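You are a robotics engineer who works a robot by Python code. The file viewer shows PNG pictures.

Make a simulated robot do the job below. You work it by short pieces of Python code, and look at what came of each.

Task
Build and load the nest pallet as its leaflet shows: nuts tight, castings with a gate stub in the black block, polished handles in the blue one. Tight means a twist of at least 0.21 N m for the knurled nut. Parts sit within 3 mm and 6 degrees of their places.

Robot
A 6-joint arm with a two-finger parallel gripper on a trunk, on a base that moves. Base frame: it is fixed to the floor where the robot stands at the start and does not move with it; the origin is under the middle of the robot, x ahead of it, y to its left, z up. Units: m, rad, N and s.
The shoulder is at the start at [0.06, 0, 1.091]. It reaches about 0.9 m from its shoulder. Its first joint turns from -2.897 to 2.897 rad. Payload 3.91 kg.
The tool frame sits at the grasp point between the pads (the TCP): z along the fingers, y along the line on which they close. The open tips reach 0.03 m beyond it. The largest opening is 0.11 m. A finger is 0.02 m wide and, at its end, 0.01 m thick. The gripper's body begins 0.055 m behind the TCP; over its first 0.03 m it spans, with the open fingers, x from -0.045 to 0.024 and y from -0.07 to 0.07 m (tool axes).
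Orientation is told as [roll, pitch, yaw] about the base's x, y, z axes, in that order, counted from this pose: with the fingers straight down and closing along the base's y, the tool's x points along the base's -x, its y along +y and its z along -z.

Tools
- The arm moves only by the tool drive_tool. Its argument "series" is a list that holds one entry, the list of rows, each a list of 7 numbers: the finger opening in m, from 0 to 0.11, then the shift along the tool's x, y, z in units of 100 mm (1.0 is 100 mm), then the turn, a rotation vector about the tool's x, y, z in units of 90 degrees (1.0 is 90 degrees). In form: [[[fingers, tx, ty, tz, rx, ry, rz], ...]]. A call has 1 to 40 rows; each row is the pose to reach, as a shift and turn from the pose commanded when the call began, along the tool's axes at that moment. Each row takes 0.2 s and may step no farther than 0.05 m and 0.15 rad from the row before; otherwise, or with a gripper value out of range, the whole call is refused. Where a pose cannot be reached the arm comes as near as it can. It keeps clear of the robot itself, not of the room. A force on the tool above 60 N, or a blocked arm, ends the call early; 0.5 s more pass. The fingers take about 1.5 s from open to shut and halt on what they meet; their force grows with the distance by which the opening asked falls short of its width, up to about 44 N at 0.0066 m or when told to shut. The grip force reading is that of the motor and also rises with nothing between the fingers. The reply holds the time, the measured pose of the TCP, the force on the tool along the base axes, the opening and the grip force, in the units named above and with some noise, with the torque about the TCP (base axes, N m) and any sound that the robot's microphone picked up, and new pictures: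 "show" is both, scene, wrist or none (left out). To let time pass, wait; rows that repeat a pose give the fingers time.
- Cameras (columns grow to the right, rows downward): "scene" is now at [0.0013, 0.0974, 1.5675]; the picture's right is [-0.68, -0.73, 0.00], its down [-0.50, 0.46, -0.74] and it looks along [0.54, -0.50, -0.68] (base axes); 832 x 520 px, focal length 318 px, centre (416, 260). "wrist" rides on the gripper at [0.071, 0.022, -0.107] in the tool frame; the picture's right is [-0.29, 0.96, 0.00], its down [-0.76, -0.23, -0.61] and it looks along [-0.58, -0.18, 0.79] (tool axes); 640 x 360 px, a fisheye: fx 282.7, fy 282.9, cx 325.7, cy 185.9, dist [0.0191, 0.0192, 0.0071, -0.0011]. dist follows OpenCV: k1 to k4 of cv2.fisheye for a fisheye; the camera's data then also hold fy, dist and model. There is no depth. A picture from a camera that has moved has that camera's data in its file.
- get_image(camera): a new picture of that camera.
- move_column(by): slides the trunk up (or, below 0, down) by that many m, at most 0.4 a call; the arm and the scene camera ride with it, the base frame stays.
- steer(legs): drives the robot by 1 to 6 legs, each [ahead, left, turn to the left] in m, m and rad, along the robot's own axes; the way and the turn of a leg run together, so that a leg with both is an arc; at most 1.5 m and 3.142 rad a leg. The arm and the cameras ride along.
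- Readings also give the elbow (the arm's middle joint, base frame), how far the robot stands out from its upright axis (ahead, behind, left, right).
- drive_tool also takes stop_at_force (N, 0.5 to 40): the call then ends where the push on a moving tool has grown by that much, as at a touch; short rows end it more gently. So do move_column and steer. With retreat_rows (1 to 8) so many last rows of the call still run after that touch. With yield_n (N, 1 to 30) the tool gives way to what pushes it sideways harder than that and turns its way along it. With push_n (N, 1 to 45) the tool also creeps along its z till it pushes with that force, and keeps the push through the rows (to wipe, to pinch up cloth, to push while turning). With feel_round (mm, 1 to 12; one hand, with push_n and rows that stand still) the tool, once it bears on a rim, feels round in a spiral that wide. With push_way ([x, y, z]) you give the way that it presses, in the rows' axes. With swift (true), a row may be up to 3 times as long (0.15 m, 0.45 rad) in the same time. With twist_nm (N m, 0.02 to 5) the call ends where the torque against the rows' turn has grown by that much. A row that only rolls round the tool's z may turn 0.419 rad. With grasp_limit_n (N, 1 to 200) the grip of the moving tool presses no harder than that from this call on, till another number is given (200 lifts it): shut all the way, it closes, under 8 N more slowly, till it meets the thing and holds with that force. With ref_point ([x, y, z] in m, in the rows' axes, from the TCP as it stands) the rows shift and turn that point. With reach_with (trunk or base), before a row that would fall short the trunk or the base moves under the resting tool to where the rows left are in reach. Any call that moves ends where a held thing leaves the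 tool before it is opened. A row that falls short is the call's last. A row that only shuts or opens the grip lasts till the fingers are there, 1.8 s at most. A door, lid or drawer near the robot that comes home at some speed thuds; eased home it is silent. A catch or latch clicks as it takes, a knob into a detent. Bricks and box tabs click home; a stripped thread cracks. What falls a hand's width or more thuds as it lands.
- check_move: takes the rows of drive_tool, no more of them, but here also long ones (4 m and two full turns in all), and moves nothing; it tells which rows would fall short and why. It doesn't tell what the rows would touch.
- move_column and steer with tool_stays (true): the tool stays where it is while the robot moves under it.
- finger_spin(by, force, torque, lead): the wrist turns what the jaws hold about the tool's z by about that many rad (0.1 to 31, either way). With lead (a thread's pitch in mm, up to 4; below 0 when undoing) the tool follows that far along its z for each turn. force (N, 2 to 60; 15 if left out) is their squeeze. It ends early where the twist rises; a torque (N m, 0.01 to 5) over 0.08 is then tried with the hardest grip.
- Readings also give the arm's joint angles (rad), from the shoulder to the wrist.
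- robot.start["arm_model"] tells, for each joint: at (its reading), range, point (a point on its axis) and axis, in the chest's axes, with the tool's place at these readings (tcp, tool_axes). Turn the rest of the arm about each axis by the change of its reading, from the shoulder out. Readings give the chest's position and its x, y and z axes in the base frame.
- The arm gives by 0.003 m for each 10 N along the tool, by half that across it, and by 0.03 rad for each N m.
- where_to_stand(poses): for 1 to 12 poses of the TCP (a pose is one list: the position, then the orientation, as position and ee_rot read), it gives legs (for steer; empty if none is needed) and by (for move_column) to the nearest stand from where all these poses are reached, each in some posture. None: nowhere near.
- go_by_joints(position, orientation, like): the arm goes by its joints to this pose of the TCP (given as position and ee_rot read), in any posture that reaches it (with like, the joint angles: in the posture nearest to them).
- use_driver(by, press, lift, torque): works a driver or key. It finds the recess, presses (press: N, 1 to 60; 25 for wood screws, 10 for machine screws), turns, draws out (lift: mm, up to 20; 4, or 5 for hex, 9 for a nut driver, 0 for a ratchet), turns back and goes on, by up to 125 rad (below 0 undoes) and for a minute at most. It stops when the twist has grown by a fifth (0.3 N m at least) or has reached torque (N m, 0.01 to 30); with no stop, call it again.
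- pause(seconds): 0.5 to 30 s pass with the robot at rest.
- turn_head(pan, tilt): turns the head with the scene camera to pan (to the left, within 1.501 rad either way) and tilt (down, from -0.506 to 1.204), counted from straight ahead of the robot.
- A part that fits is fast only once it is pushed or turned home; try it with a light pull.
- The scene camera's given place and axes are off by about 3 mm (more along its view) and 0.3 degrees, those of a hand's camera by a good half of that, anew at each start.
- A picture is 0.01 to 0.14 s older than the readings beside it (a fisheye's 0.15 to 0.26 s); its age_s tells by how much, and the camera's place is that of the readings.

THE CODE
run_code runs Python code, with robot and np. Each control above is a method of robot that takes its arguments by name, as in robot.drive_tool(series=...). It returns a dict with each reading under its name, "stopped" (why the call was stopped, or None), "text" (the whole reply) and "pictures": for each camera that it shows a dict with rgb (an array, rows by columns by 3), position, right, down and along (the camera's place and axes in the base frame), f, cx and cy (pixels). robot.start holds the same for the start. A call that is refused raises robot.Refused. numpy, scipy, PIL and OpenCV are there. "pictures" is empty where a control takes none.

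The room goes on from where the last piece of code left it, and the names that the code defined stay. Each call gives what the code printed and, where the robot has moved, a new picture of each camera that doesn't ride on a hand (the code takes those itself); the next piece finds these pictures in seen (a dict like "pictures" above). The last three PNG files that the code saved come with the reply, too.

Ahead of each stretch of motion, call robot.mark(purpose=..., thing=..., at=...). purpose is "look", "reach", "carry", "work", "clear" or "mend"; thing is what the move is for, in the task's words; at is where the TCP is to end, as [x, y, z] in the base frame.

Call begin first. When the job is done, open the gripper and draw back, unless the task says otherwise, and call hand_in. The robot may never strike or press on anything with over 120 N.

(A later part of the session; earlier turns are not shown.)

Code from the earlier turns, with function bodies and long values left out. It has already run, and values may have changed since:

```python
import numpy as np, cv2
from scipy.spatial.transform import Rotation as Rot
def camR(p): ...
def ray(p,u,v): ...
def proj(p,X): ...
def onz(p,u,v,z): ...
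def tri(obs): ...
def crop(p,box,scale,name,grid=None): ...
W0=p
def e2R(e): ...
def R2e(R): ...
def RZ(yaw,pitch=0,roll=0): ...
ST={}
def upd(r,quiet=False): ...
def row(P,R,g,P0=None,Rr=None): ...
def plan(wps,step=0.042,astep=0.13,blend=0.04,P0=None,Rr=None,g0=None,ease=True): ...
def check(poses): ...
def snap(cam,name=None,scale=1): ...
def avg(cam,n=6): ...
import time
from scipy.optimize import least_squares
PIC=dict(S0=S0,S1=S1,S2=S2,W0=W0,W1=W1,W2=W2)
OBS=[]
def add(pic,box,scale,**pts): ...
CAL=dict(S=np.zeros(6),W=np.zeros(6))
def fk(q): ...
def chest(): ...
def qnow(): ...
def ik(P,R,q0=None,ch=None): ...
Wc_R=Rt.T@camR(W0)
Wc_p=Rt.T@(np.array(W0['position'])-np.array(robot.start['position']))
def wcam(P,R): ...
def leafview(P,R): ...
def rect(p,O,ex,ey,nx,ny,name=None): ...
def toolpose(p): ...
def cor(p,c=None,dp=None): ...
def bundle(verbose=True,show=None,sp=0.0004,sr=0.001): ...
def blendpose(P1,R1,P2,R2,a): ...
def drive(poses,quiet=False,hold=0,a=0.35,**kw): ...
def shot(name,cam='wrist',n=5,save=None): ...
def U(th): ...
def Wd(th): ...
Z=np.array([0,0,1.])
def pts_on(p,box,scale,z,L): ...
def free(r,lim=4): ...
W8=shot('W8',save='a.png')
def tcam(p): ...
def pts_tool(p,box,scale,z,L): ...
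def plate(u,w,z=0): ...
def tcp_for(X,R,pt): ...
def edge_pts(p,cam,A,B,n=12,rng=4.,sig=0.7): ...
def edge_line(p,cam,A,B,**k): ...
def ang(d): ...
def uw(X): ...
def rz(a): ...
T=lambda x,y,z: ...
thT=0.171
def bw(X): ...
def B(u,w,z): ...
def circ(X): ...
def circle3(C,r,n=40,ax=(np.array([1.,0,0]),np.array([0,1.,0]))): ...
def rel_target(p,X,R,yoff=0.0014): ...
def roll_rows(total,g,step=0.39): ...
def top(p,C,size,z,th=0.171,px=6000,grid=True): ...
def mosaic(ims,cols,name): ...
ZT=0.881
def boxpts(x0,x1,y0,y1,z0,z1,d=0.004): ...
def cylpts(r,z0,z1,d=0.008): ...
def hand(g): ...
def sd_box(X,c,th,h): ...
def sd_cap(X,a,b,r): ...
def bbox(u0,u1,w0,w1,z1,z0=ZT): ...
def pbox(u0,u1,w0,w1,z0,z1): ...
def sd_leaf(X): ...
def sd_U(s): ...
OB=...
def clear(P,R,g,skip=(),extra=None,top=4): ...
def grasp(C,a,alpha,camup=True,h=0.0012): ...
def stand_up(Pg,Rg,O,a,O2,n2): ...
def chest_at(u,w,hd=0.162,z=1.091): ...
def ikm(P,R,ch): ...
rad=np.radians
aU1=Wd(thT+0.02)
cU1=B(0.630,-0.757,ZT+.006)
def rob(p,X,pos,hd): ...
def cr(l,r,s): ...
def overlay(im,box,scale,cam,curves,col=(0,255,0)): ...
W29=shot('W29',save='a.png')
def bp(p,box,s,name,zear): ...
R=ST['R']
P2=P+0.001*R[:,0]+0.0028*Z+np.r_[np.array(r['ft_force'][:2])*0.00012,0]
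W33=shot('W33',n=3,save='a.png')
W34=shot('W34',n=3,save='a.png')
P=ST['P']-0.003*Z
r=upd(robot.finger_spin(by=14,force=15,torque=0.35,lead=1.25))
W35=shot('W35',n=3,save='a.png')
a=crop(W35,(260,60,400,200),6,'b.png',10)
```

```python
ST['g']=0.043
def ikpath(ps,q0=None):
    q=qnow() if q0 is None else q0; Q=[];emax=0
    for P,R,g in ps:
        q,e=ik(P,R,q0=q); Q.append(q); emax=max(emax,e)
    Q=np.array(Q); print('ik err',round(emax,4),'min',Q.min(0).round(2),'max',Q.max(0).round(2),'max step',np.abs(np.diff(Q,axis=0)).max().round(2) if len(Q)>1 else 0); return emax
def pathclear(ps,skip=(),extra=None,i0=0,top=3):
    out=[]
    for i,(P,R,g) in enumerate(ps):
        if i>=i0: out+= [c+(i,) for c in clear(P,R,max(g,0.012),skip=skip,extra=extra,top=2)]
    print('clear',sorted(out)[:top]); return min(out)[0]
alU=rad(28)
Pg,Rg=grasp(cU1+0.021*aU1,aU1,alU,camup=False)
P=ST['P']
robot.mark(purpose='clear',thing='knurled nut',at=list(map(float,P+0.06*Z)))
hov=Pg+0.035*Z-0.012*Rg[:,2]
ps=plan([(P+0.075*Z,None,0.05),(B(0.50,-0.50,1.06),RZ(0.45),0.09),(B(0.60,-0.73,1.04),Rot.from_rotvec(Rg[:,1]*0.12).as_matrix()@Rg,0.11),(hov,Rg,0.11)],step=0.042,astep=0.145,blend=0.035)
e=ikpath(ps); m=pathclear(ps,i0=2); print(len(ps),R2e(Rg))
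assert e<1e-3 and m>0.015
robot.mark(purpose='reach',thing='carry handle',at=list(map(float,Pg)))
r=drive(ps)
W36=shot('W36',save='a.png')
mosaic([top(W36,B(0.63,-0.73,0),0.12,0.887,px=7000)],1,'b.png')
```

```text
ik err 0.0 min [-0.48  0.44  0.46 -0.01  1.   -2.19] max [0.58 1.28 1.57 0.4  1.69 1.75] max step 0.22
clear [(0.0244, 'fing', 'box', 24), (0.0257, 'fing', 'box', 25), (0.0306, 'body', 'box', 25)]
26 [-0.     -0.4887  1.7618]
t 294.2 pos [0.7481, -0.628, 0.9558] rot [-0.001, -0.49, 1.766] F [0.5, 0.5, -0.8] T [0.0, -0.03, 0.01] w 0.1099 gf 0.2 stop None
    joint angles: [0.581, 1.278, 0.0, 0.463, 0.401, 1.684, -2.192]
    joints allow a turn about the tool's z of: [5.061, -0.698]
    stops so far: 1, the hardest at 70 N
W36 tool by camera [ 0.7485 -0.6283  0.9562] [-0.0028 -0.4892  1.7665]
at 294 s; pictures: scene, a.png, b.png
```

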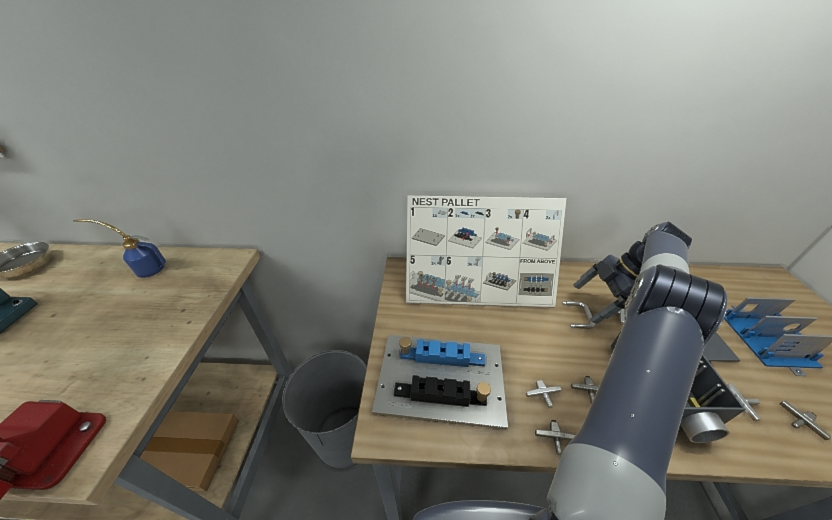

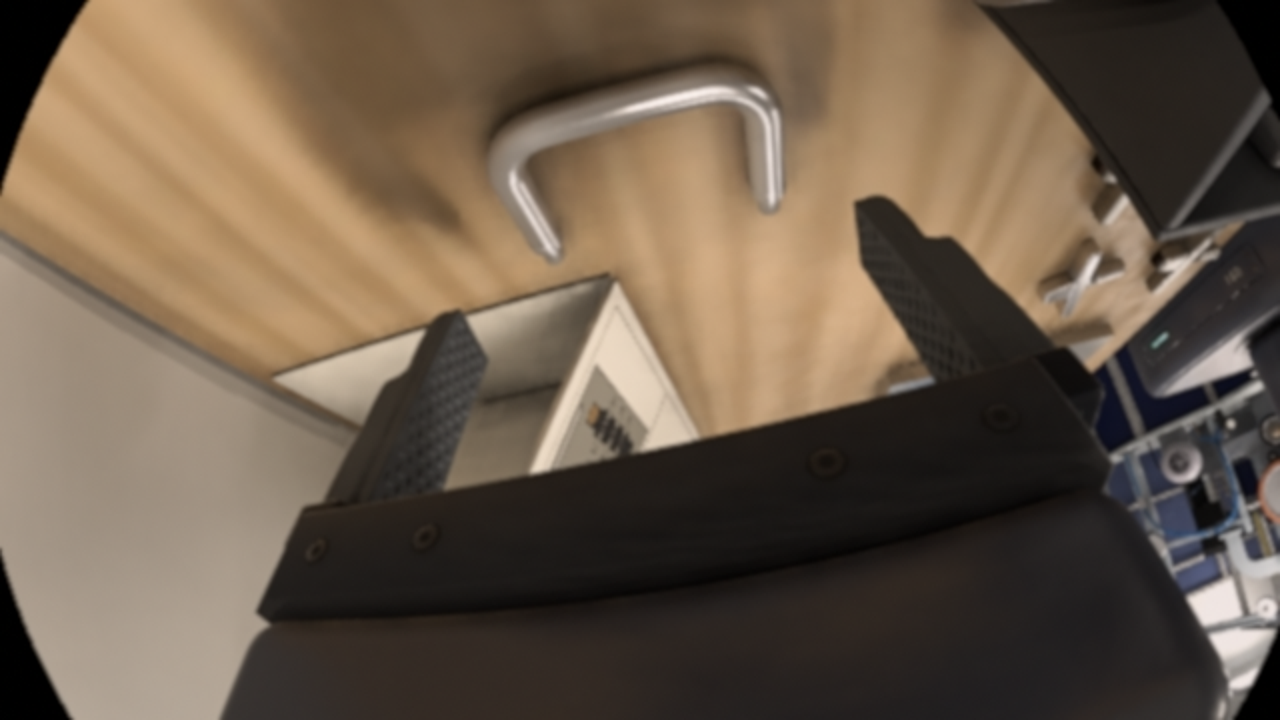

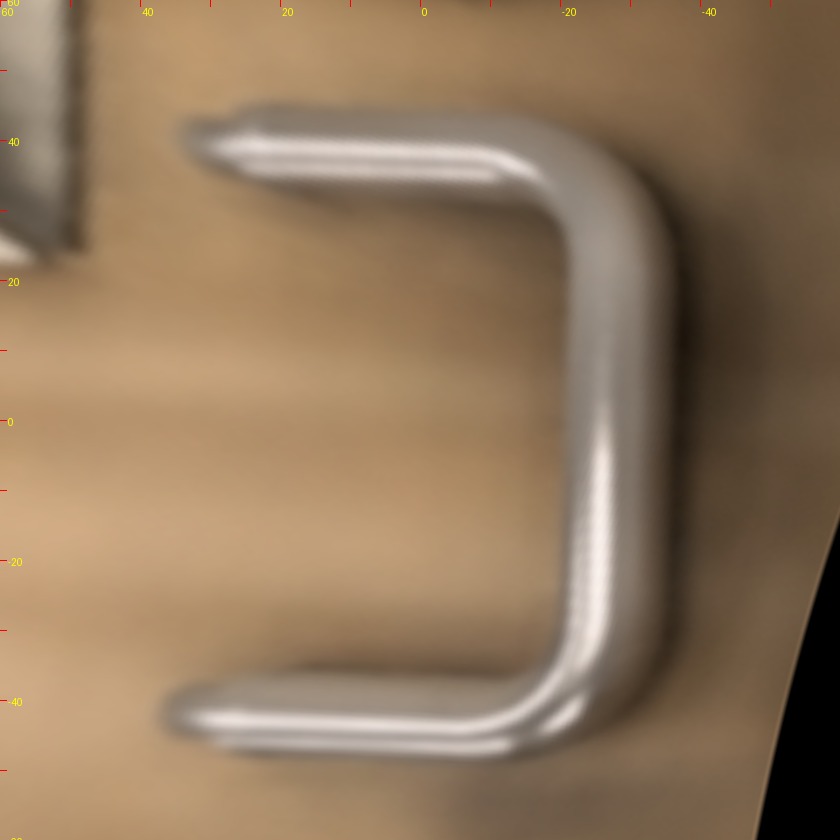

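```python
aU1=Wd(thT-0.026); cU1=B(0.6275,-0.7583,ZT+.006)
Pg,Rg=grasp(cU1+0.021*aU1,aU1,alU,camup=False)
Pt=rel_target(W36,Pg,Rg); print(Pg,Pt)
r=drive(plan([(Pt+0.022*Z,Rg,0.108),(Pt+0.012*Z,Rg,0.108)],step=0.014,ease=False),quiet=True)
assert free(r)
r=drive([(Pt+(0.012-0.003*i)*Z,Rg,0.108) for i in range(1,7)],stop_at_force=3)
W37=shot('W37',save='a.png')
mosaic([top(W37,B(0.63,-0.73,0),0.14,0.887,px=6000)],1,'b.png')
```

```text
[ 0.745  -0.6244  0.9125] [ 0.7457 -0.6241  0.9136]
t 297.1 pos [0.7469, -0.625, 0.911] rot [0.0, -0.494, 1.72] F [0.2, -1.7, 0.5] T [0.0, -0.07, -0.03] w 0.1099 gf 0.2 stop stopped in row 6: the force on the tool changed by as much as was asked; the commanded pose now lies on the row's line, as far along as the tool got
    joint angles: [0.583, 1.311, 0.0, 0.536, 0.41, 1.573, -2.192]
    joints allow a turn about the tool's z of: [5.061, -0.698]
    stops so far: 1, the hardest at 70 N
    stopped in row 6: the force on the tool changed by as much as was asked; the commanded pose now lies on the row's line, as far along as the tool got
W37 tool by camera [ 0.7469 -0.6242  0.9105] [ 0.0001 -0.4893  1.7186]
at 297 s; pictures: scene, a.png, b.png
```

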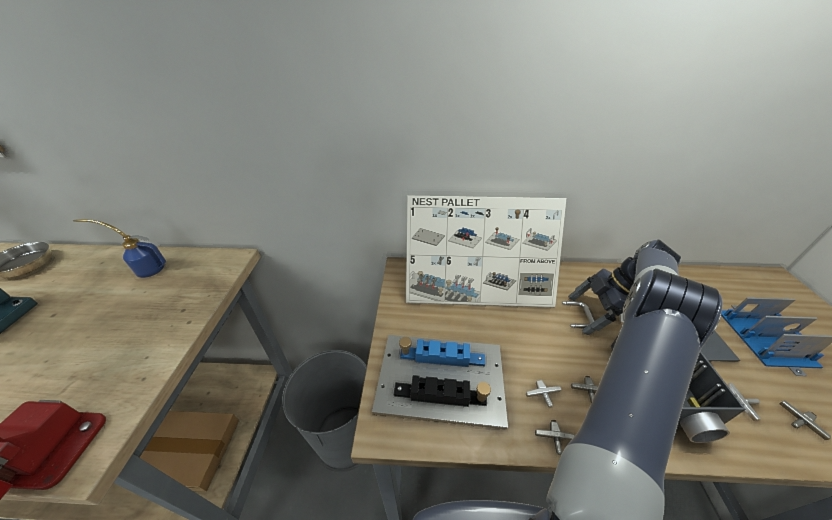

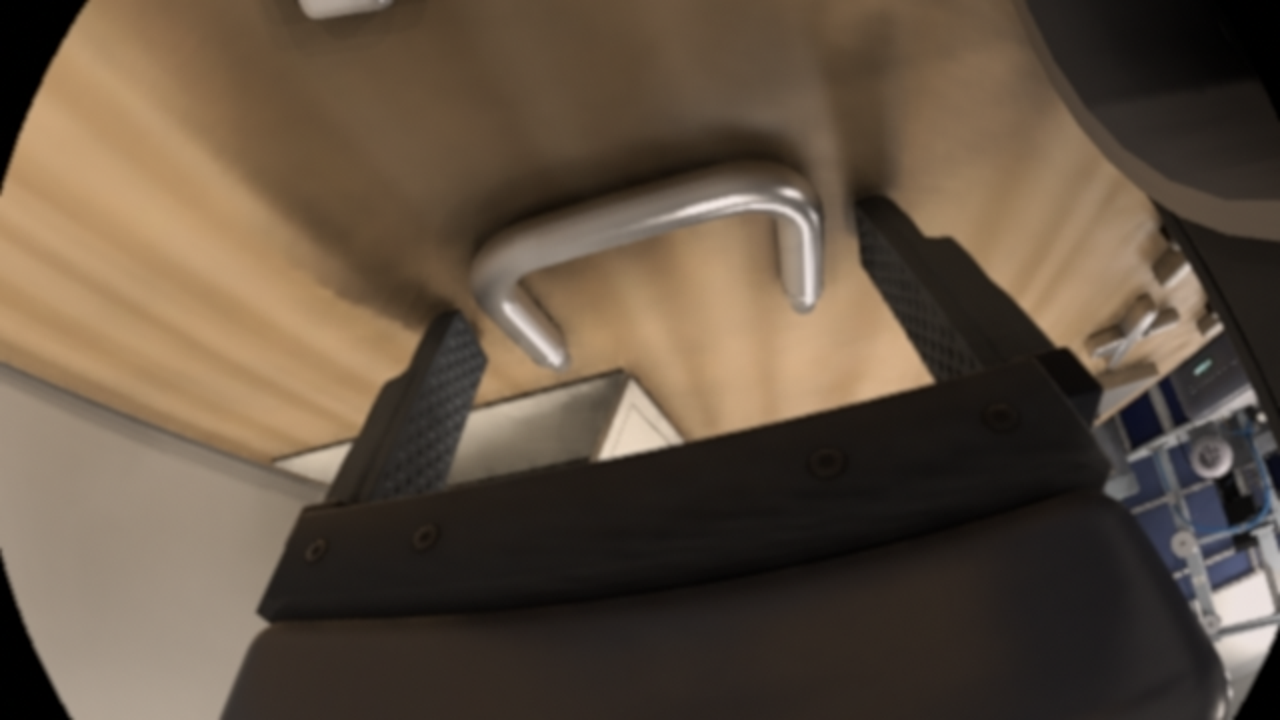

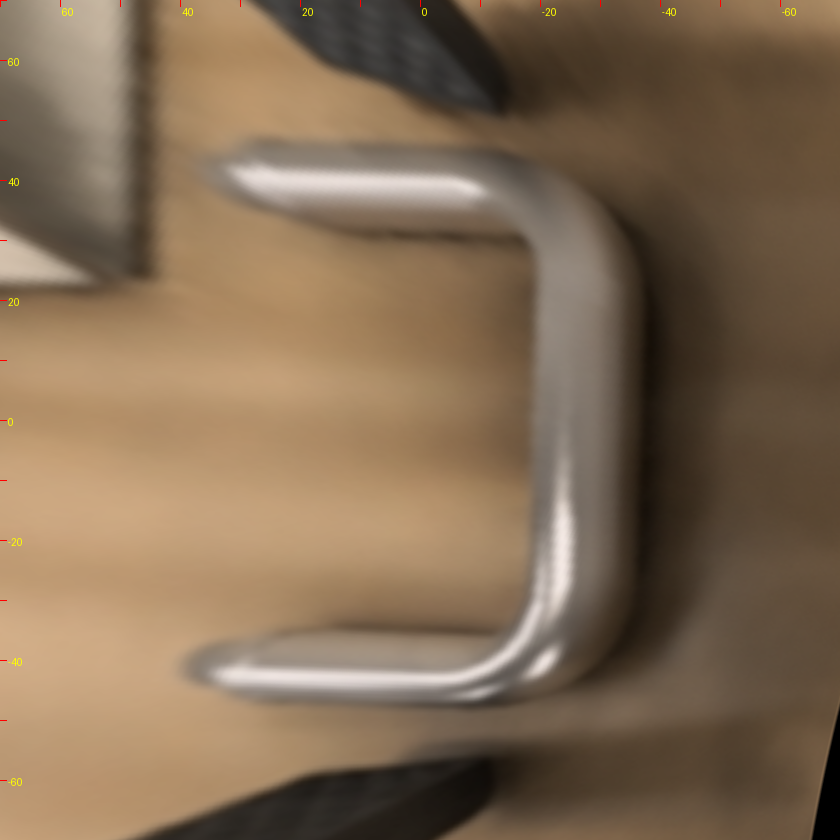

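```python
P=ST['P']+0.0006*Z; R=ST['R']
r=drive([(P,R,0.0)],hold=1)
W38=shot('W38',save='a.png'); Pk,Rk=ST['mP'],ST['mR']
assert 0.085<r['grip_width']<0.095
robot.mark(purpose='carry',thing='carry handle',at=[0.452,-0.125,0.93])
r=drive(plan([(P+0.045*Z,R,0.0)],step=0.02))
W39=shot('W39',save='b.png')
mosaic([crop(W38,(220,60,430,200),4,'c.png',10),crop(W39,(220,60,430,200),4,'c.png',10)],1,'c.png')
```

```text
t 298.1 pos [0.7452, -0.6246, 0.9124] rot [0.002, -0.484, 1.717] F [0.8, 0.6, 0.2] T [-0.05, 0.0, -0.02] w 0.09 gf 44.0 stop None
    joint angles: [0.579, 1.307, 0.0, 0.541, 0.405, 1.567, -2.189]
    joints allow a turn about the tool's z of: [5.061, -0.698]
    stops so far: 1, the hardest at 70 N
W38 tool by camera [ 0.7482 -0.6244  0.9116] [ 0.0001 -0.485   1.7201]
t 299.4 pos [0.7469, -0.6241, 0.9557] rot [0.005, -0.484, 1.716] F [0.8, 0.1, -0.6] T [0.0, 0.03, 0.01] w 0.09 gf 43.5 stop None
    joint angles: [0.579, 1.246, 0.0, 0.524, 0.407, 1.639, -2.159]
    joints allow a turn about the tool's z of: [5.061, -0.698]
    stops so far: 1, the hardest at 70 N
W39 tool by camera [ 0.7465 -0.6237  0.9565] [ 0.0021 -0.4846  1.7172]
at 299 s; pictures: scene, a.png, b.png, c.png
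```

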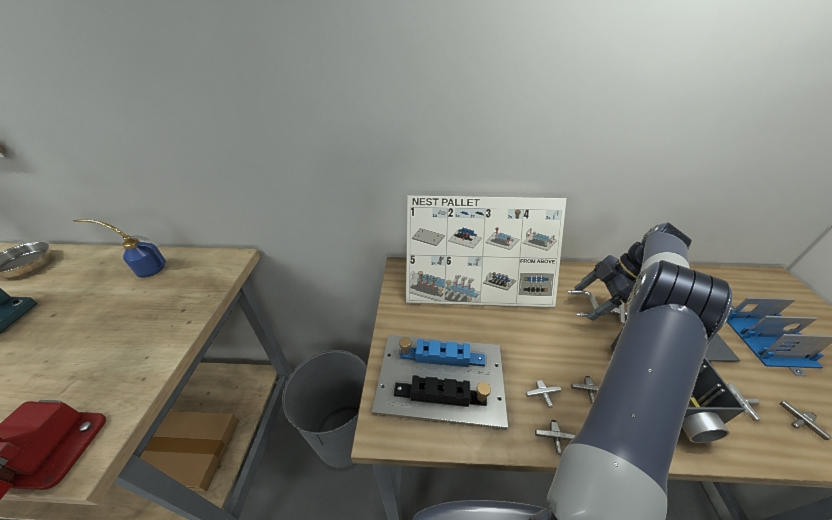

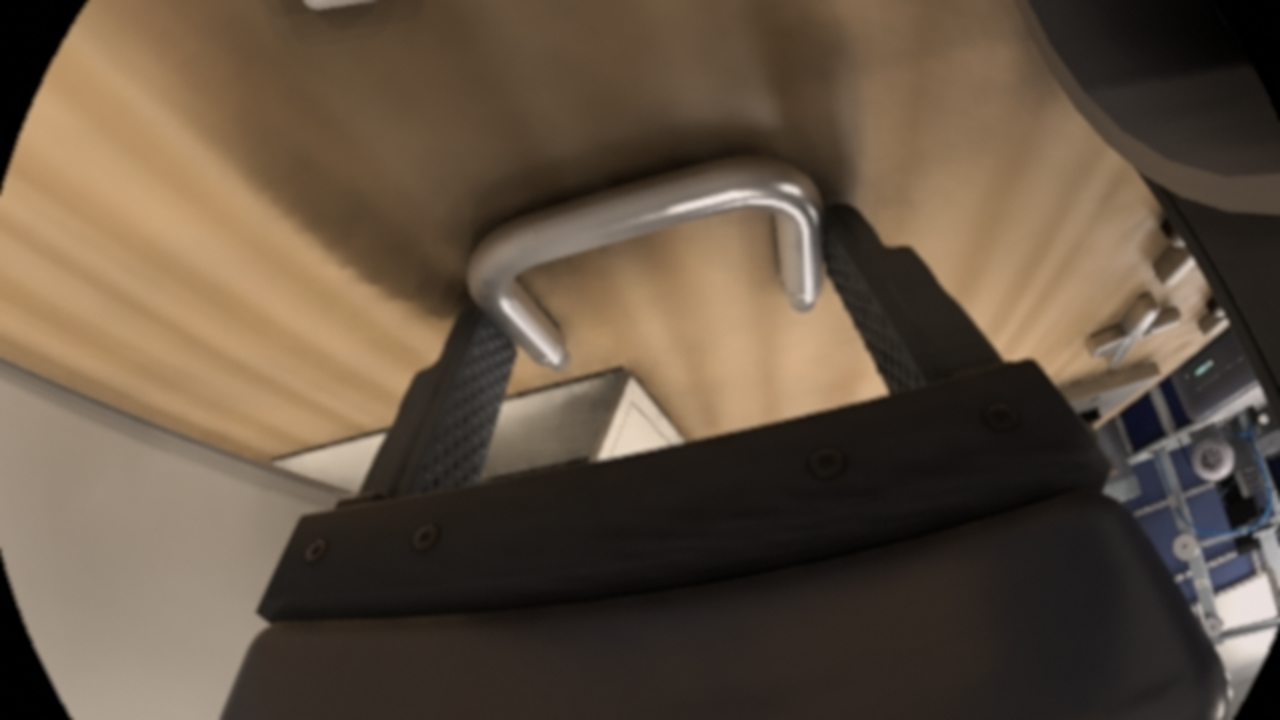

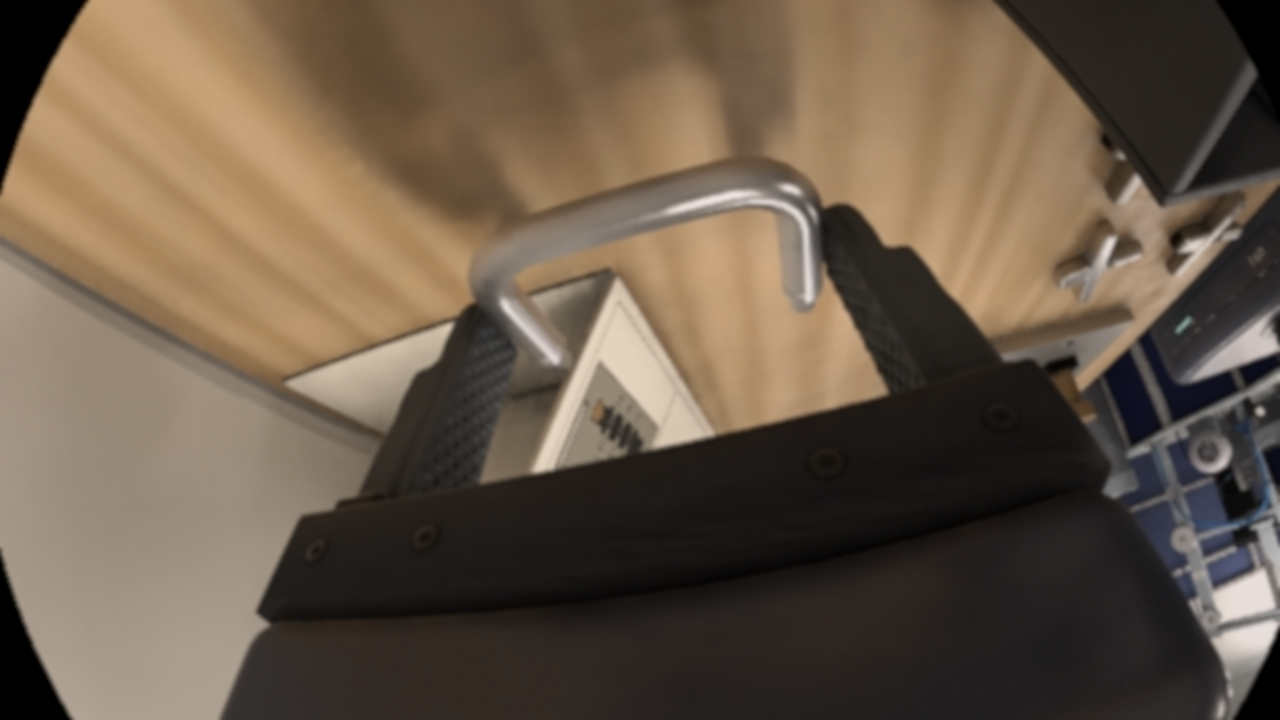

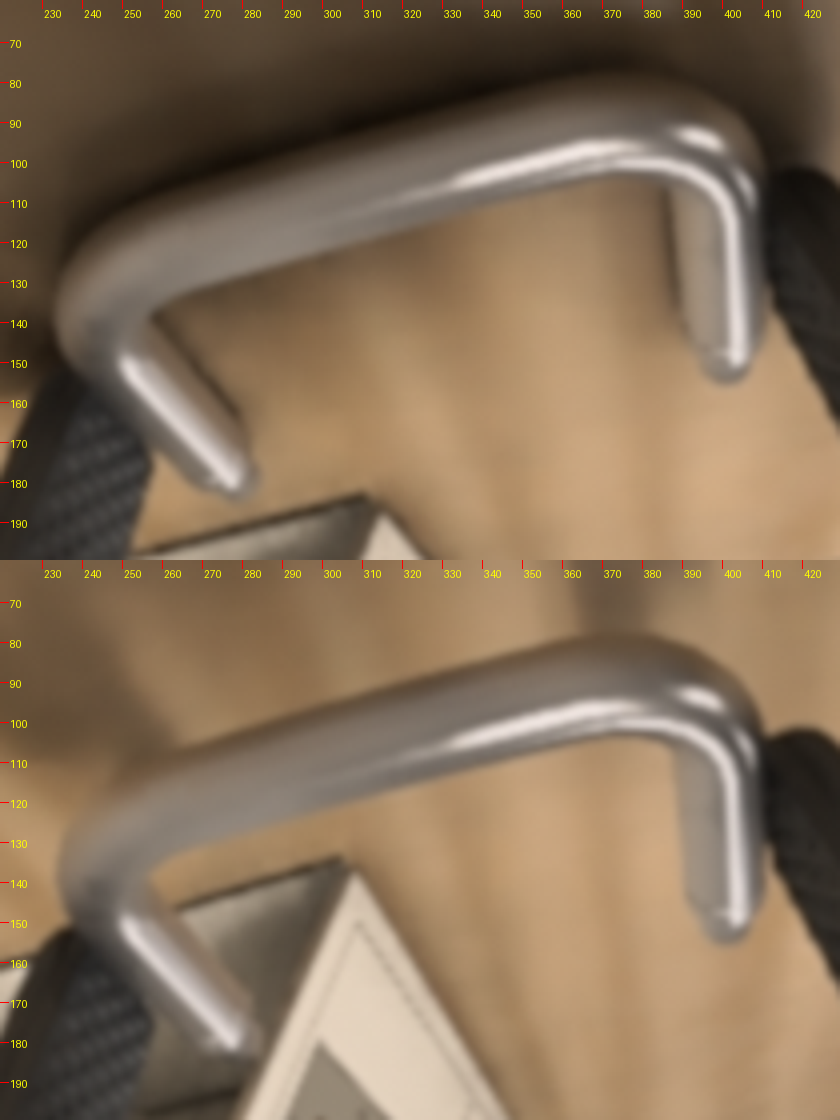

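```python
def Umodel(O,a,b,rc=0.017,L=0.050,Lp=0.060):
    """centre line spheres (point,radius): O middle of the bar, a along the legs, b along the bar"""
    S=[]
    for s in (-1,1):
        S+=[(O+s*b*t,.0055) for t in np.linspace(0,.04-rc,4)]
        S+=[(O+s*b*(.04-rc+rc*np.sin(t))+a*rc*(1-np.cos(t)),.0055) for t in np.linspace(0,np.pi/2,5)]
    return S
def draw_U(im,box,sc,cam,O,a,b,col=(0,255,0)):
    n=np.cross(a,b); cur=[]
    for X,rr in Umodel(O,a,b):
        v=X-cam['position']; v/=np.linalg.norm(v); e1=np.cross(v,[0.3,0.5,0.8]); e1/=np.linalg.norm(e1)
        cur.append(circle3(X,rr,ax=(e1,np.cross(v,e1))))
    for s in (-1,1):
        for t,rr in ((0.03,.0055),(0.05,.0055),(0.06,.0033)): cur.append(circle3(O+s*.04*b+t*a,rr,ax=(b,n)))
    return overlay(im,box,sc,cam,cur,col)
Rk=blendpose(Pk,Rk,Pk,toolpose(W38)[1],0.5)[1]
nU=Rk.T@Z; hU=ZT+0.0055-0.9120     # plane of the handle in the tool frame: nU.X=hU
def on_plane(cam,u,v,n,h):
    d=ray(cam,u,v); o=np.array(cam['position']); return o+d*(h-n@o)/(n@d)
c=tcam(W39)
tp=[on_plane(c,220+x/4-.5,60+y/4-.5,nU,hU) for x,y in ((727,358),(234,479))]; print(tp,np.linalg.norm(tp[0]-tp[1]))
bp_=[on_plane(c,220+x/4-.5,60+y/4-.5,nU,hU) for x,y in ((560,132),(250,222))]; print(bp_)
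bU=np.array([0,1.,0]); bU-=nU*(bU@nU); bU/=np.linalg.norm(bU); aU=np.cross(bU,nU); aU*=np.sign(-aU[0])
OU=np.mean(bp_,0); OU+=bU*(0.0014-OU[1]); print(OU,aU,[(t-OU)@aU for t in tp])
draw_U(crop(W39,(220,60,430,200),6,'c.png',10),(220,60),6,c,OU,aU,bU).save('c.png')
```

```text
[array([-0.0269,  0.0419,  0.043 ]), array([-0.0264, -0.0403,  0.0427])] 0.08218839192902386
[array([0.0256, 0.0243, 0.0153]), array([ 0.0253, -0.0131,  0.0155])]
[0.0255 0.0014 0.0154] [-0.8849  0.      0.4658] [np.float64(0.05923566066139137), np.float64(0.05857162539418923)]
at 299 s; pictures: c.png
```

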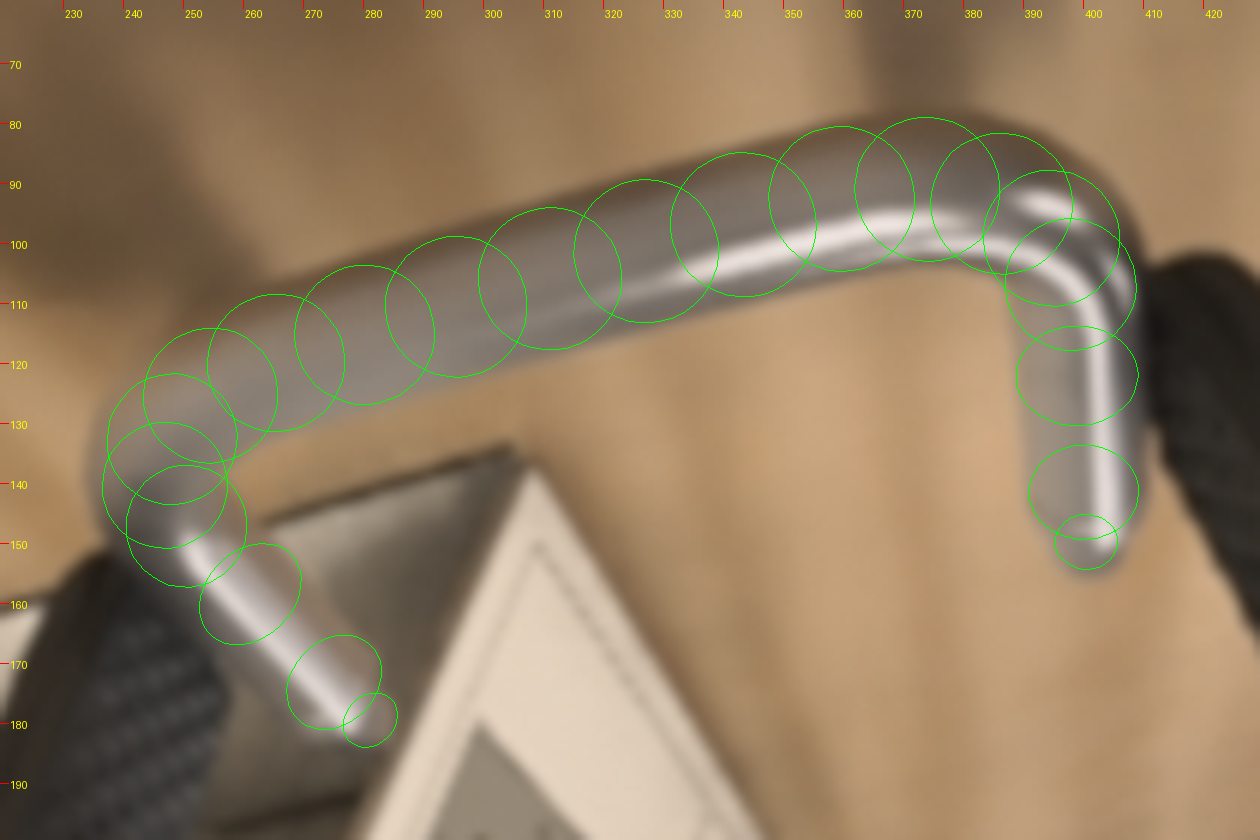

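```python
FO=[]
def addf(g,box,sc,**k):
    for n,(x,y) in k.items(): FO.append((g,n,box[0]+x/sc-.5,box[1]+y/sc-.5))
addf(.0523,(240,0),5,La=(178,702),Lb=(238,838),Ra=(668,566))
addf(.0624,(230,0),4,La=(150,571),Lb=(199,681),Ra=(613,445))
addf(.1101,(140,80),5.5,La=(497,410),Lb=(571,550)); addf(.1101,(415,85),7,Ra=(85,110),Rb=(108,315))
addf(.0364,(260,60),6,La=(176,458),Lb=(245,632),Ra=(590,343))
addf(.043,(260,60),6,La=(141,466),Lb=(212,632),Ra=(632,330))
addf(.044,(260,70),6,La=(132,409),Lb=(207,572),Ra=(637,270))
add('W24',(0,0),2,hFR=(595.5,117),hBR=(386.5,200),cBR=(265,231),cFR=(763,33),pinBR=(409,313))
add('W26',(0,0),2,hFR=(578,132),hBR=(392.5,248),cBR=(284,295),cFR=(727,15),pinBR=(433,354))
add('W29',(0,0),2,hBL=(586,246.5),hFL=(690,362),cBL=(479,168),hFR=(1131,99))
add('W33',(0,0),2,hFL=(920,183),cFL=(1056,138),cBL=(626,383),pinFL=(908,81))
add('W34',(0,0),2,hBL=(557,155.5),hFL=(422,302),cBL=(663,3),cFL=(340,366))
add('W35',(0,0),2,hBL=(645,102),hFL=(394,99),cBL=(831,86),cFL=(247,77),pinFL=(372,227))
ZP={'hFL':1,'hFR':1,'hBL':1,'hBR':1,'cFL':1,'cFR':1,'cBL':1,'cBR':1}
from scipy.sparse import lil_matrix
def bundle(verbose=True,show=None,sp=0.0009,sr=0.0012):
    from collections import Counter
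    cnt=Counter(o[1] for o in OBS); names=sorted(n for n in cnt if cnt[n]>=2); ni={n:i for i,n in enumerate(names)}
    ob=[o for o in OBS if o[1] in ni]; pics=sorted({o[0] for o in ob})
    X0=np.array([tri([(cor(PIC[o[0]]),o[2],o[3]) for o in ob if o[1]==n])[0] for n in names])
    grp={k:(np.array([ni[o[1]] for o in ob if o[0]==k]),np.array([o[2:] for o in ob if o[0]==k])) for k in pics}
    n0=17+6*len(pics)
    tq=dict(W0); tq['position']=Wc_p.copy(); tq['right'],tq['down'],tq['along']=Wc_R.T; tq['dp']=None
    fg=np.array([o[0] for o in FO]); fs=np.array([-1 if o[1][0]=='L' else 1 for o in FO]); fx=np.array([1 if o[1][1]=='a' else -1 for o in FO]); fuv=np.array([o[2:] for o in FO])
    zi=[ni[k] for k in ZP]
    def f(x):
        X=x[n0:].reshape(-1,3); D=x[17:n0].reshape(-1,6); r=[]
        for i,k in enumerate(pics):
            r.append(((proj(cor(PIC[k],x[:6] if k[0]=='S' else x[6:12],D[i]),X[grp[k][0]])-grp[k][1])/0.35).ravel())
        xc,hw,zt,e,zp=x[12:17]
        F=np.c_[xc+fx*hw,fs*(fg/2+e),np.full(len(fg),zt)]
        r.append(((proj(cor(tq,x[6:12],np.zeros(6)),F)-fuv)/0.5).ravel())
        r.append((X[zi,2]-zp)/0.0003)
        return np.r_[np.concatenate(r),x[:3]/[.003,.003,.005],x[3:6]/.005,x[6:9]/[.0018,.0018,.003],x[9:12]/.0035,xc/.0005,(hw-.0095)/.0007,(zt-.0295)/.0006,e/.001,(zp-.8945)/.001,(D/np.array([sp]*3+[sr]*3)).ravel()]
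    s=least_squares(f,np.r_[CAL['S'],CAL['W'],0,.0095,.0295,0,.8945,np.zeros(6*len(pics)),X0.ravel()],loss='soft_l1',x_scale=0.001,max_nfev=25)
    CAL['S'],CAL['W']=s.x[:6],s.x[6:12]
    for i,k in enumerate(pics): PIC[k]['dp']=s.x[17+6*i:23+6*i]
    P=dict(zip(names,s.x[n0:].reshape(-1,3)))
    if verbose:
        print(CAL,'fingers, plate z',s.x[12:17],'rms px',np.sqrt(np.mean(s.fun[:2*len(ob)]**2))*.35,'finger rms',np.sqrt(np.mean(s.fun[2*len(ob):2*len(ob)+2*len(FO)]**2))*.5)
        print('pose noise',np.std(s.x[17:n0].reshape(-1,6),0)*1000)
        for n in names:
            if show is None or n.startswith(show): print(n,P[n],uw(P[n]))
        for o in ob:
            e=proj(cor(PIC[o[0]]),P[o[1]])-o[2:]
            if np.abs(e).max()>1.0: print('  big',o[0],o[1],e.round(1))
    return P
CAL0={k:v.copy() for k,v in CAL.items()}
t0=time.time(); PT=bundle(show=('c','h','pin','st')); print(time.time()-t0)
c=tcam(W39); print('camera in tool',c['position'])
tp=[on_plane(c,220+x/4-.5,60+y/4-.5,nU,hU) for x,y in ((727,358),(234,479))]; print(tp,np.linalg.norm(tp[0]-tp[1]))
```

```text
{'S': array([-0.0024,  0.0004,  0.0015, -0.0067, -0.002 ,  0.0039]), 'W': array([-0.0019,  0.0005,  0.0013, -0.0022,  0.0006,  0.0011])} fingers, plate z [-0.0006  0.0094  0.0291  0.0011  0.8942] rms px 0.4816990878493926 finger rms 0.4341153074289344
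pose noise [0.8336 1.2045 0.8144 0.2102 1.4556 4.9141]
cBL [ 0.5641 -0.1241  0.8942] [0.0977 0.1403 0.8942]
cBR [ 0.5937 -0.4022  0.8942] [ 0.0985 -0.1393  0.8942]
cFL [ 0.3712 -0.1442  0.894 ] [-0.0963  0.1401  0.894 ]
cFR [ 0.4    -0.4229  0.894 ] [-0.0963 -0.14    0.894 ]
hBL [ 0.5089 -0.142   0.8944] [0.0409 0.1282 0.8944]
hBR [ 0.5355 -0.3968  0.8941] [ 0.0411 -0.128   0.8941]
hFL [ 0.4296 -0.15    0.8943] [-0.0388  0.1284  0.8943]
hFR [ 0.4559 -0.4051  0.8942] [-0.0389 -0.1281  0.8942]
pinBR [ 0.5382 -0.3563  0.9072] [ 0.048  -0.0881  0.9072]
pinFL [ 0.4267 -0.1904  0.9075] [-0.0458  0.0885  0.9075]
stBL [ 0.5196 -0.1809  0.9168] [0.0475 0.0884 0.9168]
stFR [ 0.4442 -0.3658  0.9155] [-0.0465 -0.0878  0.9155]
  big W1 stFR [1.1 0.1]
  big W24 hFR [0.5 1.1]
  big W24 cBR [-1.8 -2.5]
  big W24 cFR [-0.   1.4]
  big W26 cFR [-0.3 -1.1]
  big W33 cFL [-0.6  3.9]
  big W33 cBL [-2.3 -5.9]
  big W33 pinFL [ 2.4 -0.1]
  big W34 cFL [-1.2 -0. ]
  big W35 pinFL [1.3 0. ]
46.23308300971985
camera in tool [ 0.0701  0.0201 -0.1061]
[array([-0.0254,  0.0401,  0.0423]), array([-0.0246, -0.0411,  0.0417])] 0.08115917206609015
at 299 s; pictures: none, as the robot has not moved
```

```python
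OBS[:]=[o for o in OBS if o[0] not in('W24','W33')]
PT=bundle(show=('c','h','pin','st'))
c=tcam(W39); print('camera in tool',c['position'])
tp=[on_plane(c,220+x/4-.5,60+y/4-.5,nU,hU) for x,y in ((727,358),(234,479))]; print(tp,np.linalg.norm(tp[0]-tp[1]))
print(pts_tool(W8,(230,0),4,0.008,[(106,364),(464,258),(200,588),(526,497)]))
print(circ(pts_tool(W29,(260,40),6,0.019,[(410,495),(348,508),(467,507),(518,535),(565,650),(556,700),(522,745),(468,775),(405,785),(342,776),(290,745),(247,640)])))
for k in sorted({o[0] for o in OBS}): print(k,(PIC[k]['dp']*1000).round(1),end=' | ')
```

```text
{'S': array([-0.0024,  0.0005,  0.0015, -0.0066, -0.0019,  0.0042]), 'W': array([-0.002 ,  0.0002,  0.0013, -0.003 ,  0.0011,  0.001 ])} fingers, plate z [-0.0005  0.0094  0.0292  0.0011  0.8938] rms px 0.27651487407068254 finger rms 0.43756009332231555
pose noise [0.8197 0.5559 0.5977 0.2125 0.4782 1.784 ]
cBL [ 0.5647 -0.1241  0.8937] [0.0982 0.1402 0.8937]
cBR [ 0.5942 -0.4025  0.8938] [ 0.099  -0.1397  0.8938]
cFL [ 0.3718 -0.1438  0.8937] [-0.0957  0.1405  0.8937]
cFR [ 0.4    -0.4224  0.8937] [-0.0963 -0.1395  0.8937]
hBL [ 0.5093 -0.1418  0.8941] [0.0413 0.1283 0.8941]
hBR [ 0.5356 -0.3969  0.8938] [ 0.0413 -0.1282  0.8938]
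hFL [ 0.43   -0.1497  0.894 ] [-0.0384  0.1286  0.894 ]
hFR [ 0.4559 -0.405   0.8938] [-0.0389 -0.128   0.8938]
pinBR [ 0.5385 -0.3565  0.9071] [ 0.0483 -0.0882  0.9071]
pinFL [ 0.4266 -0.1902  0.9074] [-0.046   0.0887  0.9074]
stBL [ 0.5199 -0.1807  0.9165] [0.0479 0.0885 0.9165]
stFR [ 0.4444 -0.3659  0.9154] [-0.0463 -0.0879  0.9154]
  big W21 cFR [0.2 1.2]
  big W21 pinFL [ 1.2 -0.3]
  big W34 cFL [-1.5 -0.2]
camera in tool [ 0.0703  0.02   -0.106 ]
[array([-0.0252,  0.04  ,  0.0421]), array([-0.0244, -0.041 ,  0.0416])] 0.08102874864839077
[[ 0.0434 -0.0187  0.008 ]
 [ 0.0427  0.0202  0.008 ]
 [ 0.0146 -0.0192  0.008 ]
 [ 0.0148  0.0198  0.008 ]]
(array([0.0013, 0.0001]), np.float64(0.014004941359928916))
S0 [ 0.1 -0.  -0.   0.1  0.5  0.1] | S1 [ 0.   0.  -0.5 -0.2 -0.  -0.2] | S2 [ 0.1  0.1  0.6 -0.   0.2  0.3] | S3 [-0.3  0.2  0.1 -0.3 -1.5  0. ] | S9 [-0.1 -0.3 -0.1  0.1  0.2 -0.1] | W1 [ 1.2  1.1  0.5 -0.5  0.6  0.2] | W10 [-0.1  0.1  0.1 -0.  -0.  -0. ] | W14 [ 0.9  0.2  0.2 -0.1  0.2  0.1] | W15 [ 0.2 -0.2 -1.1  0.2  0.1 -0.3] | W16 [ 0.4  0.9 -1.1 -0.2 -0.   0.1] | W17 [-0.8 -0.7 -1.2  0.  -0.6  0.1] | W18 [ 0.9 -0.4  1.   0.4  0.5  0.2] | W19 [-0.5  0.2 -0.4  0.  -0.1 -0.4] | W2 [ 1.6  0.2 -0.6  0.  -0.3  1.5] | W21 [ 1.7  0.9 -0.6 -0.4  0.9 -1.2] | W26 [ 0.2 -0.8 -0.2  0.2  0.4 -0.6] | W29 [ 2.1  0.6 -0.5 -0.3 -0.2  8.3] | W3 [ 0.5  0.3  0.6 -0.1  0.7  0.2] | W34 [ 1.4 -1.1  0.7  0.1 -0.   0.5] | W35 [ 2.1 -0.9  0.5  0.2  0.5 -0.3] | W4 [-0.4 -0.1  0.4 -0.2 -0.1 -0.5] | W5 [ 0.4 -0.4  0.3  0.2 -0.3 -0.8] | W9 [-0.3 -0.2 -0.2  0.1 -0.1 -0. ] |
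at 299 s; pictures: none, as the robot has not moved
```

```python
cP=np.array([0.4827,-0.2734,0.8938]); thP=0.102; ZT=0.880
def rel_target(p,X,R,yoff=0.0002):
    Pc,Rc=toolpose(p); return ST['P']+(np.asarray(X)-Pc)-yoff*R[:,1]
hU=-0.0248; c=tcam(W39)
tp=[on_plane(c,220+x/4-.5,60+y/4-.5,nU,hU) for x,y in ((727,358),(234,479))]
bp_=[on_plane(c,220+x/4-.5,60+y/4-.5,nU,hU) for x,y in ((560,132),(250,222))]
OU=np.mean(bp_,0); OU+=bU*(-0.0002-OU[1]); print(OU,tp,[(t-OU)@aU for t in tp])
def place_pose(Ot,at,nt,O2,n2):
    F1=np.array([at,nt,np.cross(at,nt)]).T; F2=np.array([-Z,n2,np.cross(-Z,n2)]).T; R=F2@F1.T
    return O2-R@Ot,R
Pp,Rp=place_pose(OU,aU,nU,plate(0,.128,.0495),Wd(thP)); print(Pp,R2e(Rp))
def slerp(R1,R2,t): return R1@Rot.from_rotvec(t*Rot.from_matrix(R1.T@R2).as_rotvec()).as_matrix()
P=ST['P'];R=ST['R']
ps=plan([(B(0.57,-0.72,1.03),slerp(R,Rp,0.1),0.0),(B(0.47,-0.45,1.04),slerp(R,Rp,0.55),0.0),(Pp+0.085*Z-0.03*Wd(thP),slerp(R,Rp,0.93),0.0),(Pp+0.025*Z,Rp,0.0)],step=0.04,astep=0.12,blend=0.04)
e=ikpath(ps); m=pathclear([(p,r_,0.09) for p,r_,g in ps]); print(len(ps))
def heldclear(ps,pts,extra=None,skip=()):
    out=[]
    for i,(P,R,g) in enumerate(ps):
        X=P+pts@R.T
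        out+=[(round(float(f(X).min()),4),k,i) for k,f in {**OB,**(extra or {})}.items() if k not in skip]
    print('held',sorted(out)[:4]); return min(out)[0]
Upts=np.array([OU+s*.04*bU+t*aU for s in(-1,0,1) for t in ((0,.02,.04,.06) if s else (0,))])
heldclear(ps,Upts)
rc=check(ps)
assert e<1e-3 and m>0.015 and 'every row' in rc['text']
robot.mark(purpose='carry',thing='carry handle',at=list(map(float,Pp)))
r=drive(ps,hold=1)
W40=shot('W40',save='a.png'); crop(W40,(220,60,430,220),6,'c.png',10)
```

```text
[ 0.0271 -0.0002  0.0138] [array([-0.0244,  0.0399,  0.0409]), array([-0.0236, -0.0405,  0.0404])] [np.float64(0.05818560813108234), np.float64(0.057231423644743214)]
[ 0.467  -0.1214  0.9258] [0.     1.0863 1.6719]
ik err 0.0 min [-0.89  0.46  0.63 -0.58  1.09 -2.17] max [ 0.58  1.18  1.63  0.38  1.93 -0.54] max step 0.18
clear [(0.0165, 'tips', 'nutB', 17), (0.0185, 'tips', 'nutB', 18), (0.02, 'tips', 'nutB', 16)]
19
held [(0.0097, 'nutB', 16), (0.0145, 'plate', 18), (0.0182, 'nutB', 15), (0.0195, 'nutB', 17)]
every row is in reach
t 303.7 pos [0.4661, -0.1201, 0.9518] rot [-0.003, 1.086, 1.664] F [0.9, -0.3, -0.6] T [0.02, -0.02, 0.05] w 0.0899 gf 44.2 stop None
    joint angles: [-0.888, 1.183, 0.0, 0.967, -0.576, 1.927, -0.539]
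    joints allow a turn about the tool's z of: [3.491, -2.443]
    stops so far: 1, the hardest at 70 N
W40 tool by camera [ 0.4673 -0.1193  0.9505] [-0.0047  1.0886  1.6649]
at 304 s; pictures: scene, a.png, c.png
```

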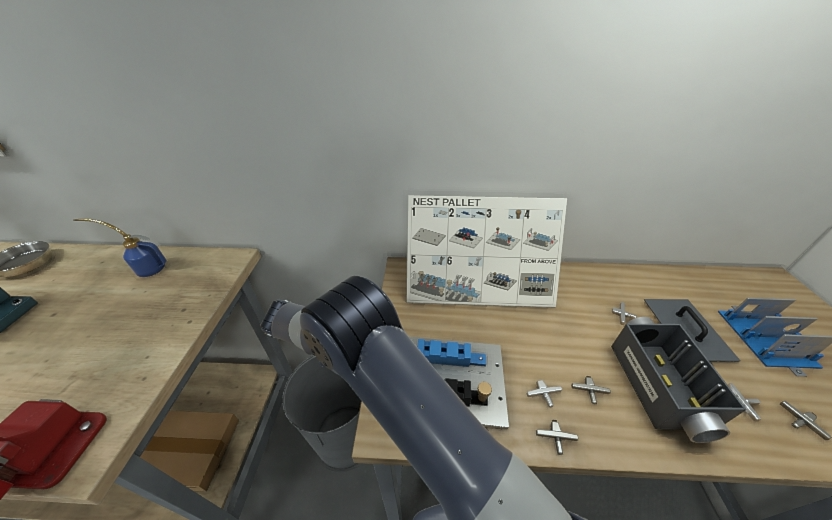

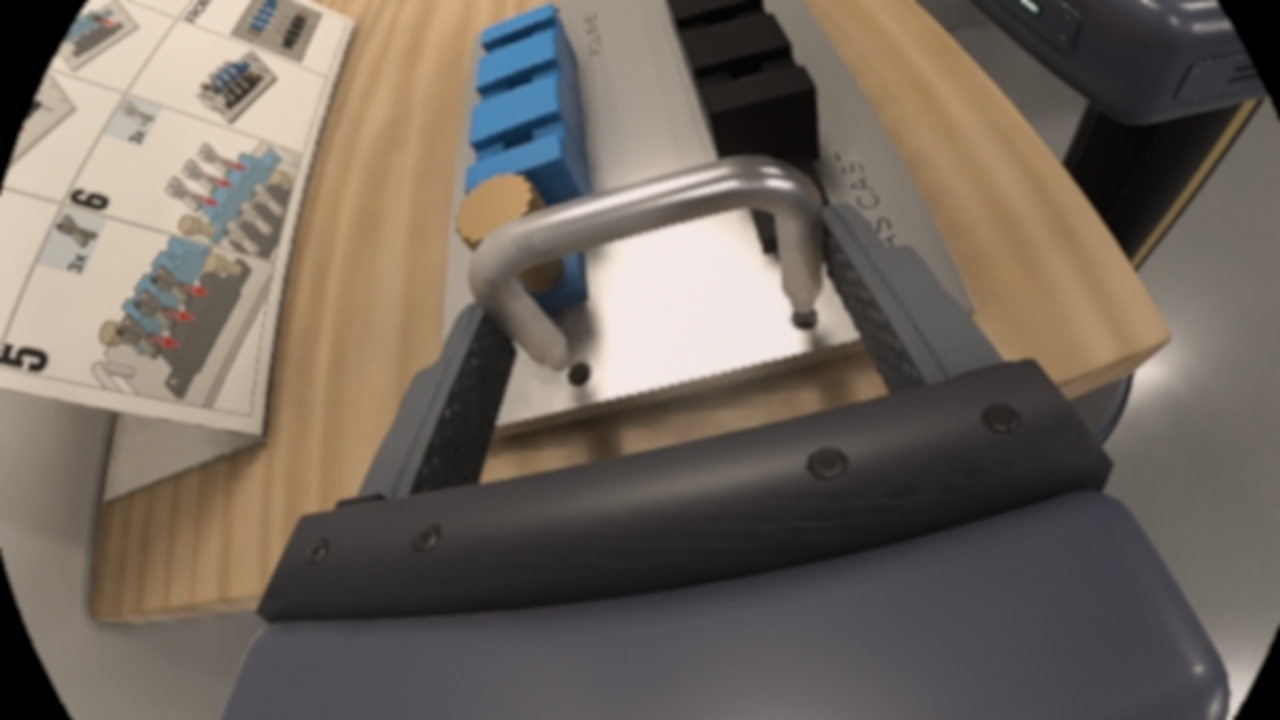

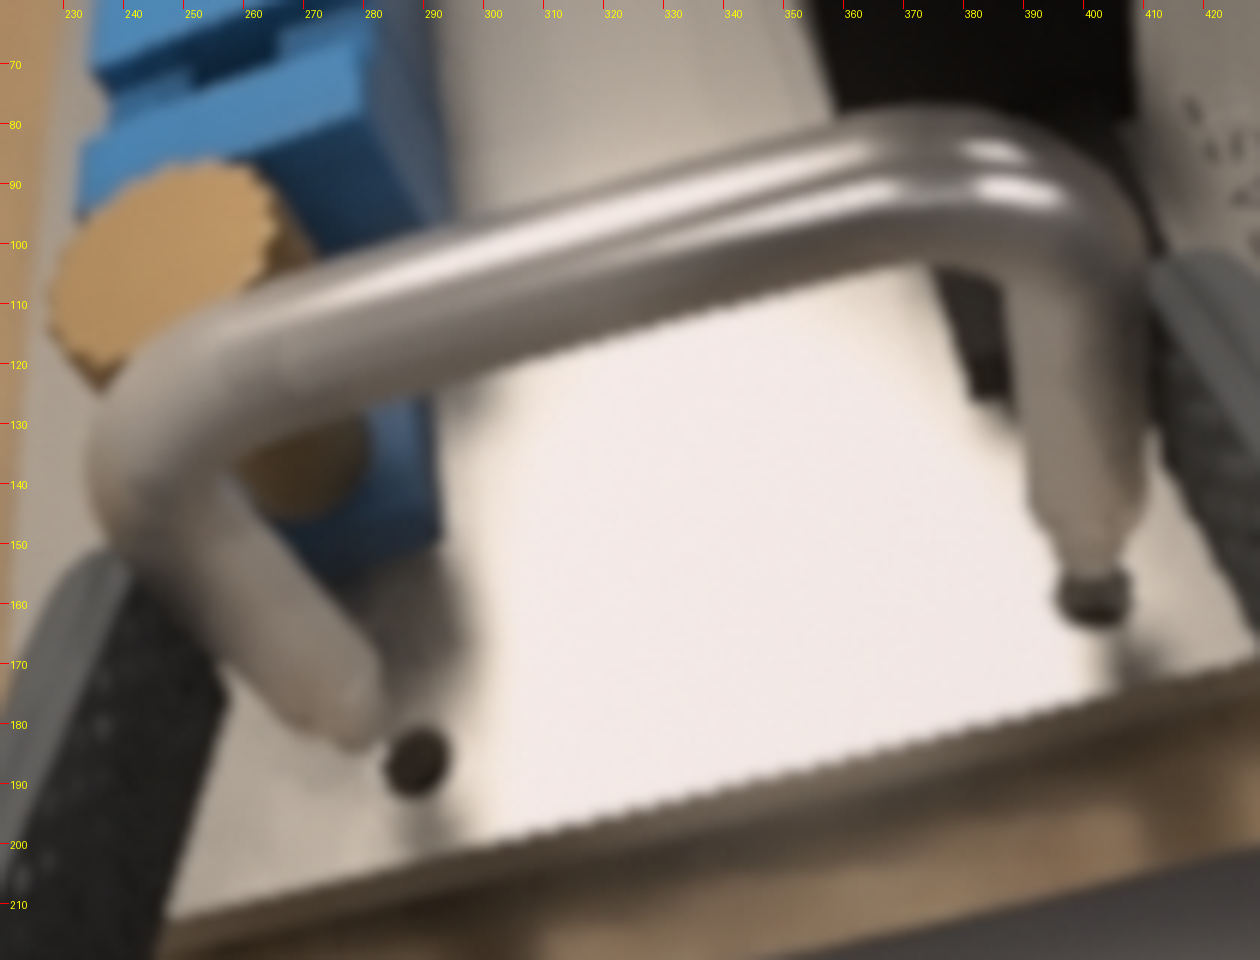

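```python
Pc,Rc=toolpose(W40)
pins=[Pc+Rc@on_plane(tcam(W40),220+x/6-.5,60+y/6-.5,nU,hU) for x,y in ((352,718),(1092,540))]
print('pins',uw(np.array(pins)))
for z in (0.8928,0.8938,0.8948):
    H=pts_on(W40,(220,60),6,z,[(417,761),(1094,596)]); print(z,uw(H),np.linalg.norm(H[0]-H[1]))
print('leg direction',uw(cP+Rc@aU)-[0,0,cP[2]],'bar',uw(cP+Rc@bU)-[0,0,cP[2]])
print(uw(pts_on(W40,(220,60),6,0.8938,[(180,914),(700,795),(1240,661)])))
```

```text
pins [[ 0.0407  0.1299  0.911 ]
 [-0.0397  0.1301  0.9091]]
0.8928 [[ 0.0402  0.1274  0.8928]
 [-0.0401  0.1279  0.8928]] 0.08025586711588627
0.8938 [[ 0.0398  0.1279  0.8938]
 [-0.04    0.1285  0.8938]] 0.07978122916200196
0.8948 [[ 0.0395  0.1284  0.8948]
 [-0.0399  0.129   0.8948]] 0.07930659120811764
leg direction [ 0.0022 -0.0023 -1.    ] bar [-1.      0.0027 -0.0022]
[[ 0.0719  0.14    0.8938]
 [ 0.0075  0.1406  0.8938]
 [-0.0533  0.1404  0.8938]]
at 304 s; pictures: none, as the robot has not moved
```

```python
R=ST['R']; P=ST['P']-0.0005*U(thP)-0.002*Wd(thP)
r=drive([(P-0.004*Z,R,0.0),(P-0.009*Z,R,0.0),(P-0.011*Z,R,0.0)],hold=1)
W41=shot('W41'); crop(W41,(220,60,430,220),6,'c.png',10)
def pinoff(p,Hpx):
    Pc,Rc=toolpose(p)
    pins=uw(np.array([Pc+Rc@on_plane(tcam(p),220+x/6-.5,60+y/6-.5,nU,hU) for x,y in ((352,718),(1092,540))]))
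    H=uw(pts_on(p,(220,60),6,0.8935,Hpx)); print('pins',pins,'holes',H); return H-pins
```

```text
t 305.4 pos [0.468, -0.1223, 0.9411] rot [-0.003, 1.084, 1.664] F [0.0, 0.9, 0.1] T [0.01, 0.03, 0.0] w 0.0899 gf 43.3 stop None
    joint angles: [-0.883, 1.197, 0.0, 0.976, -0.576, 1.904, -0.529]
    joints allow a turn about the tool's z of: [3.491, -2.443]
    stops so far: 1, the hardest at 70 N
W41 tool by camera [ 0.4683 -0.1227  0.9397] [-0.0022  1.0884  1.6663]
at 305 s; pictures: scene, c.png
```

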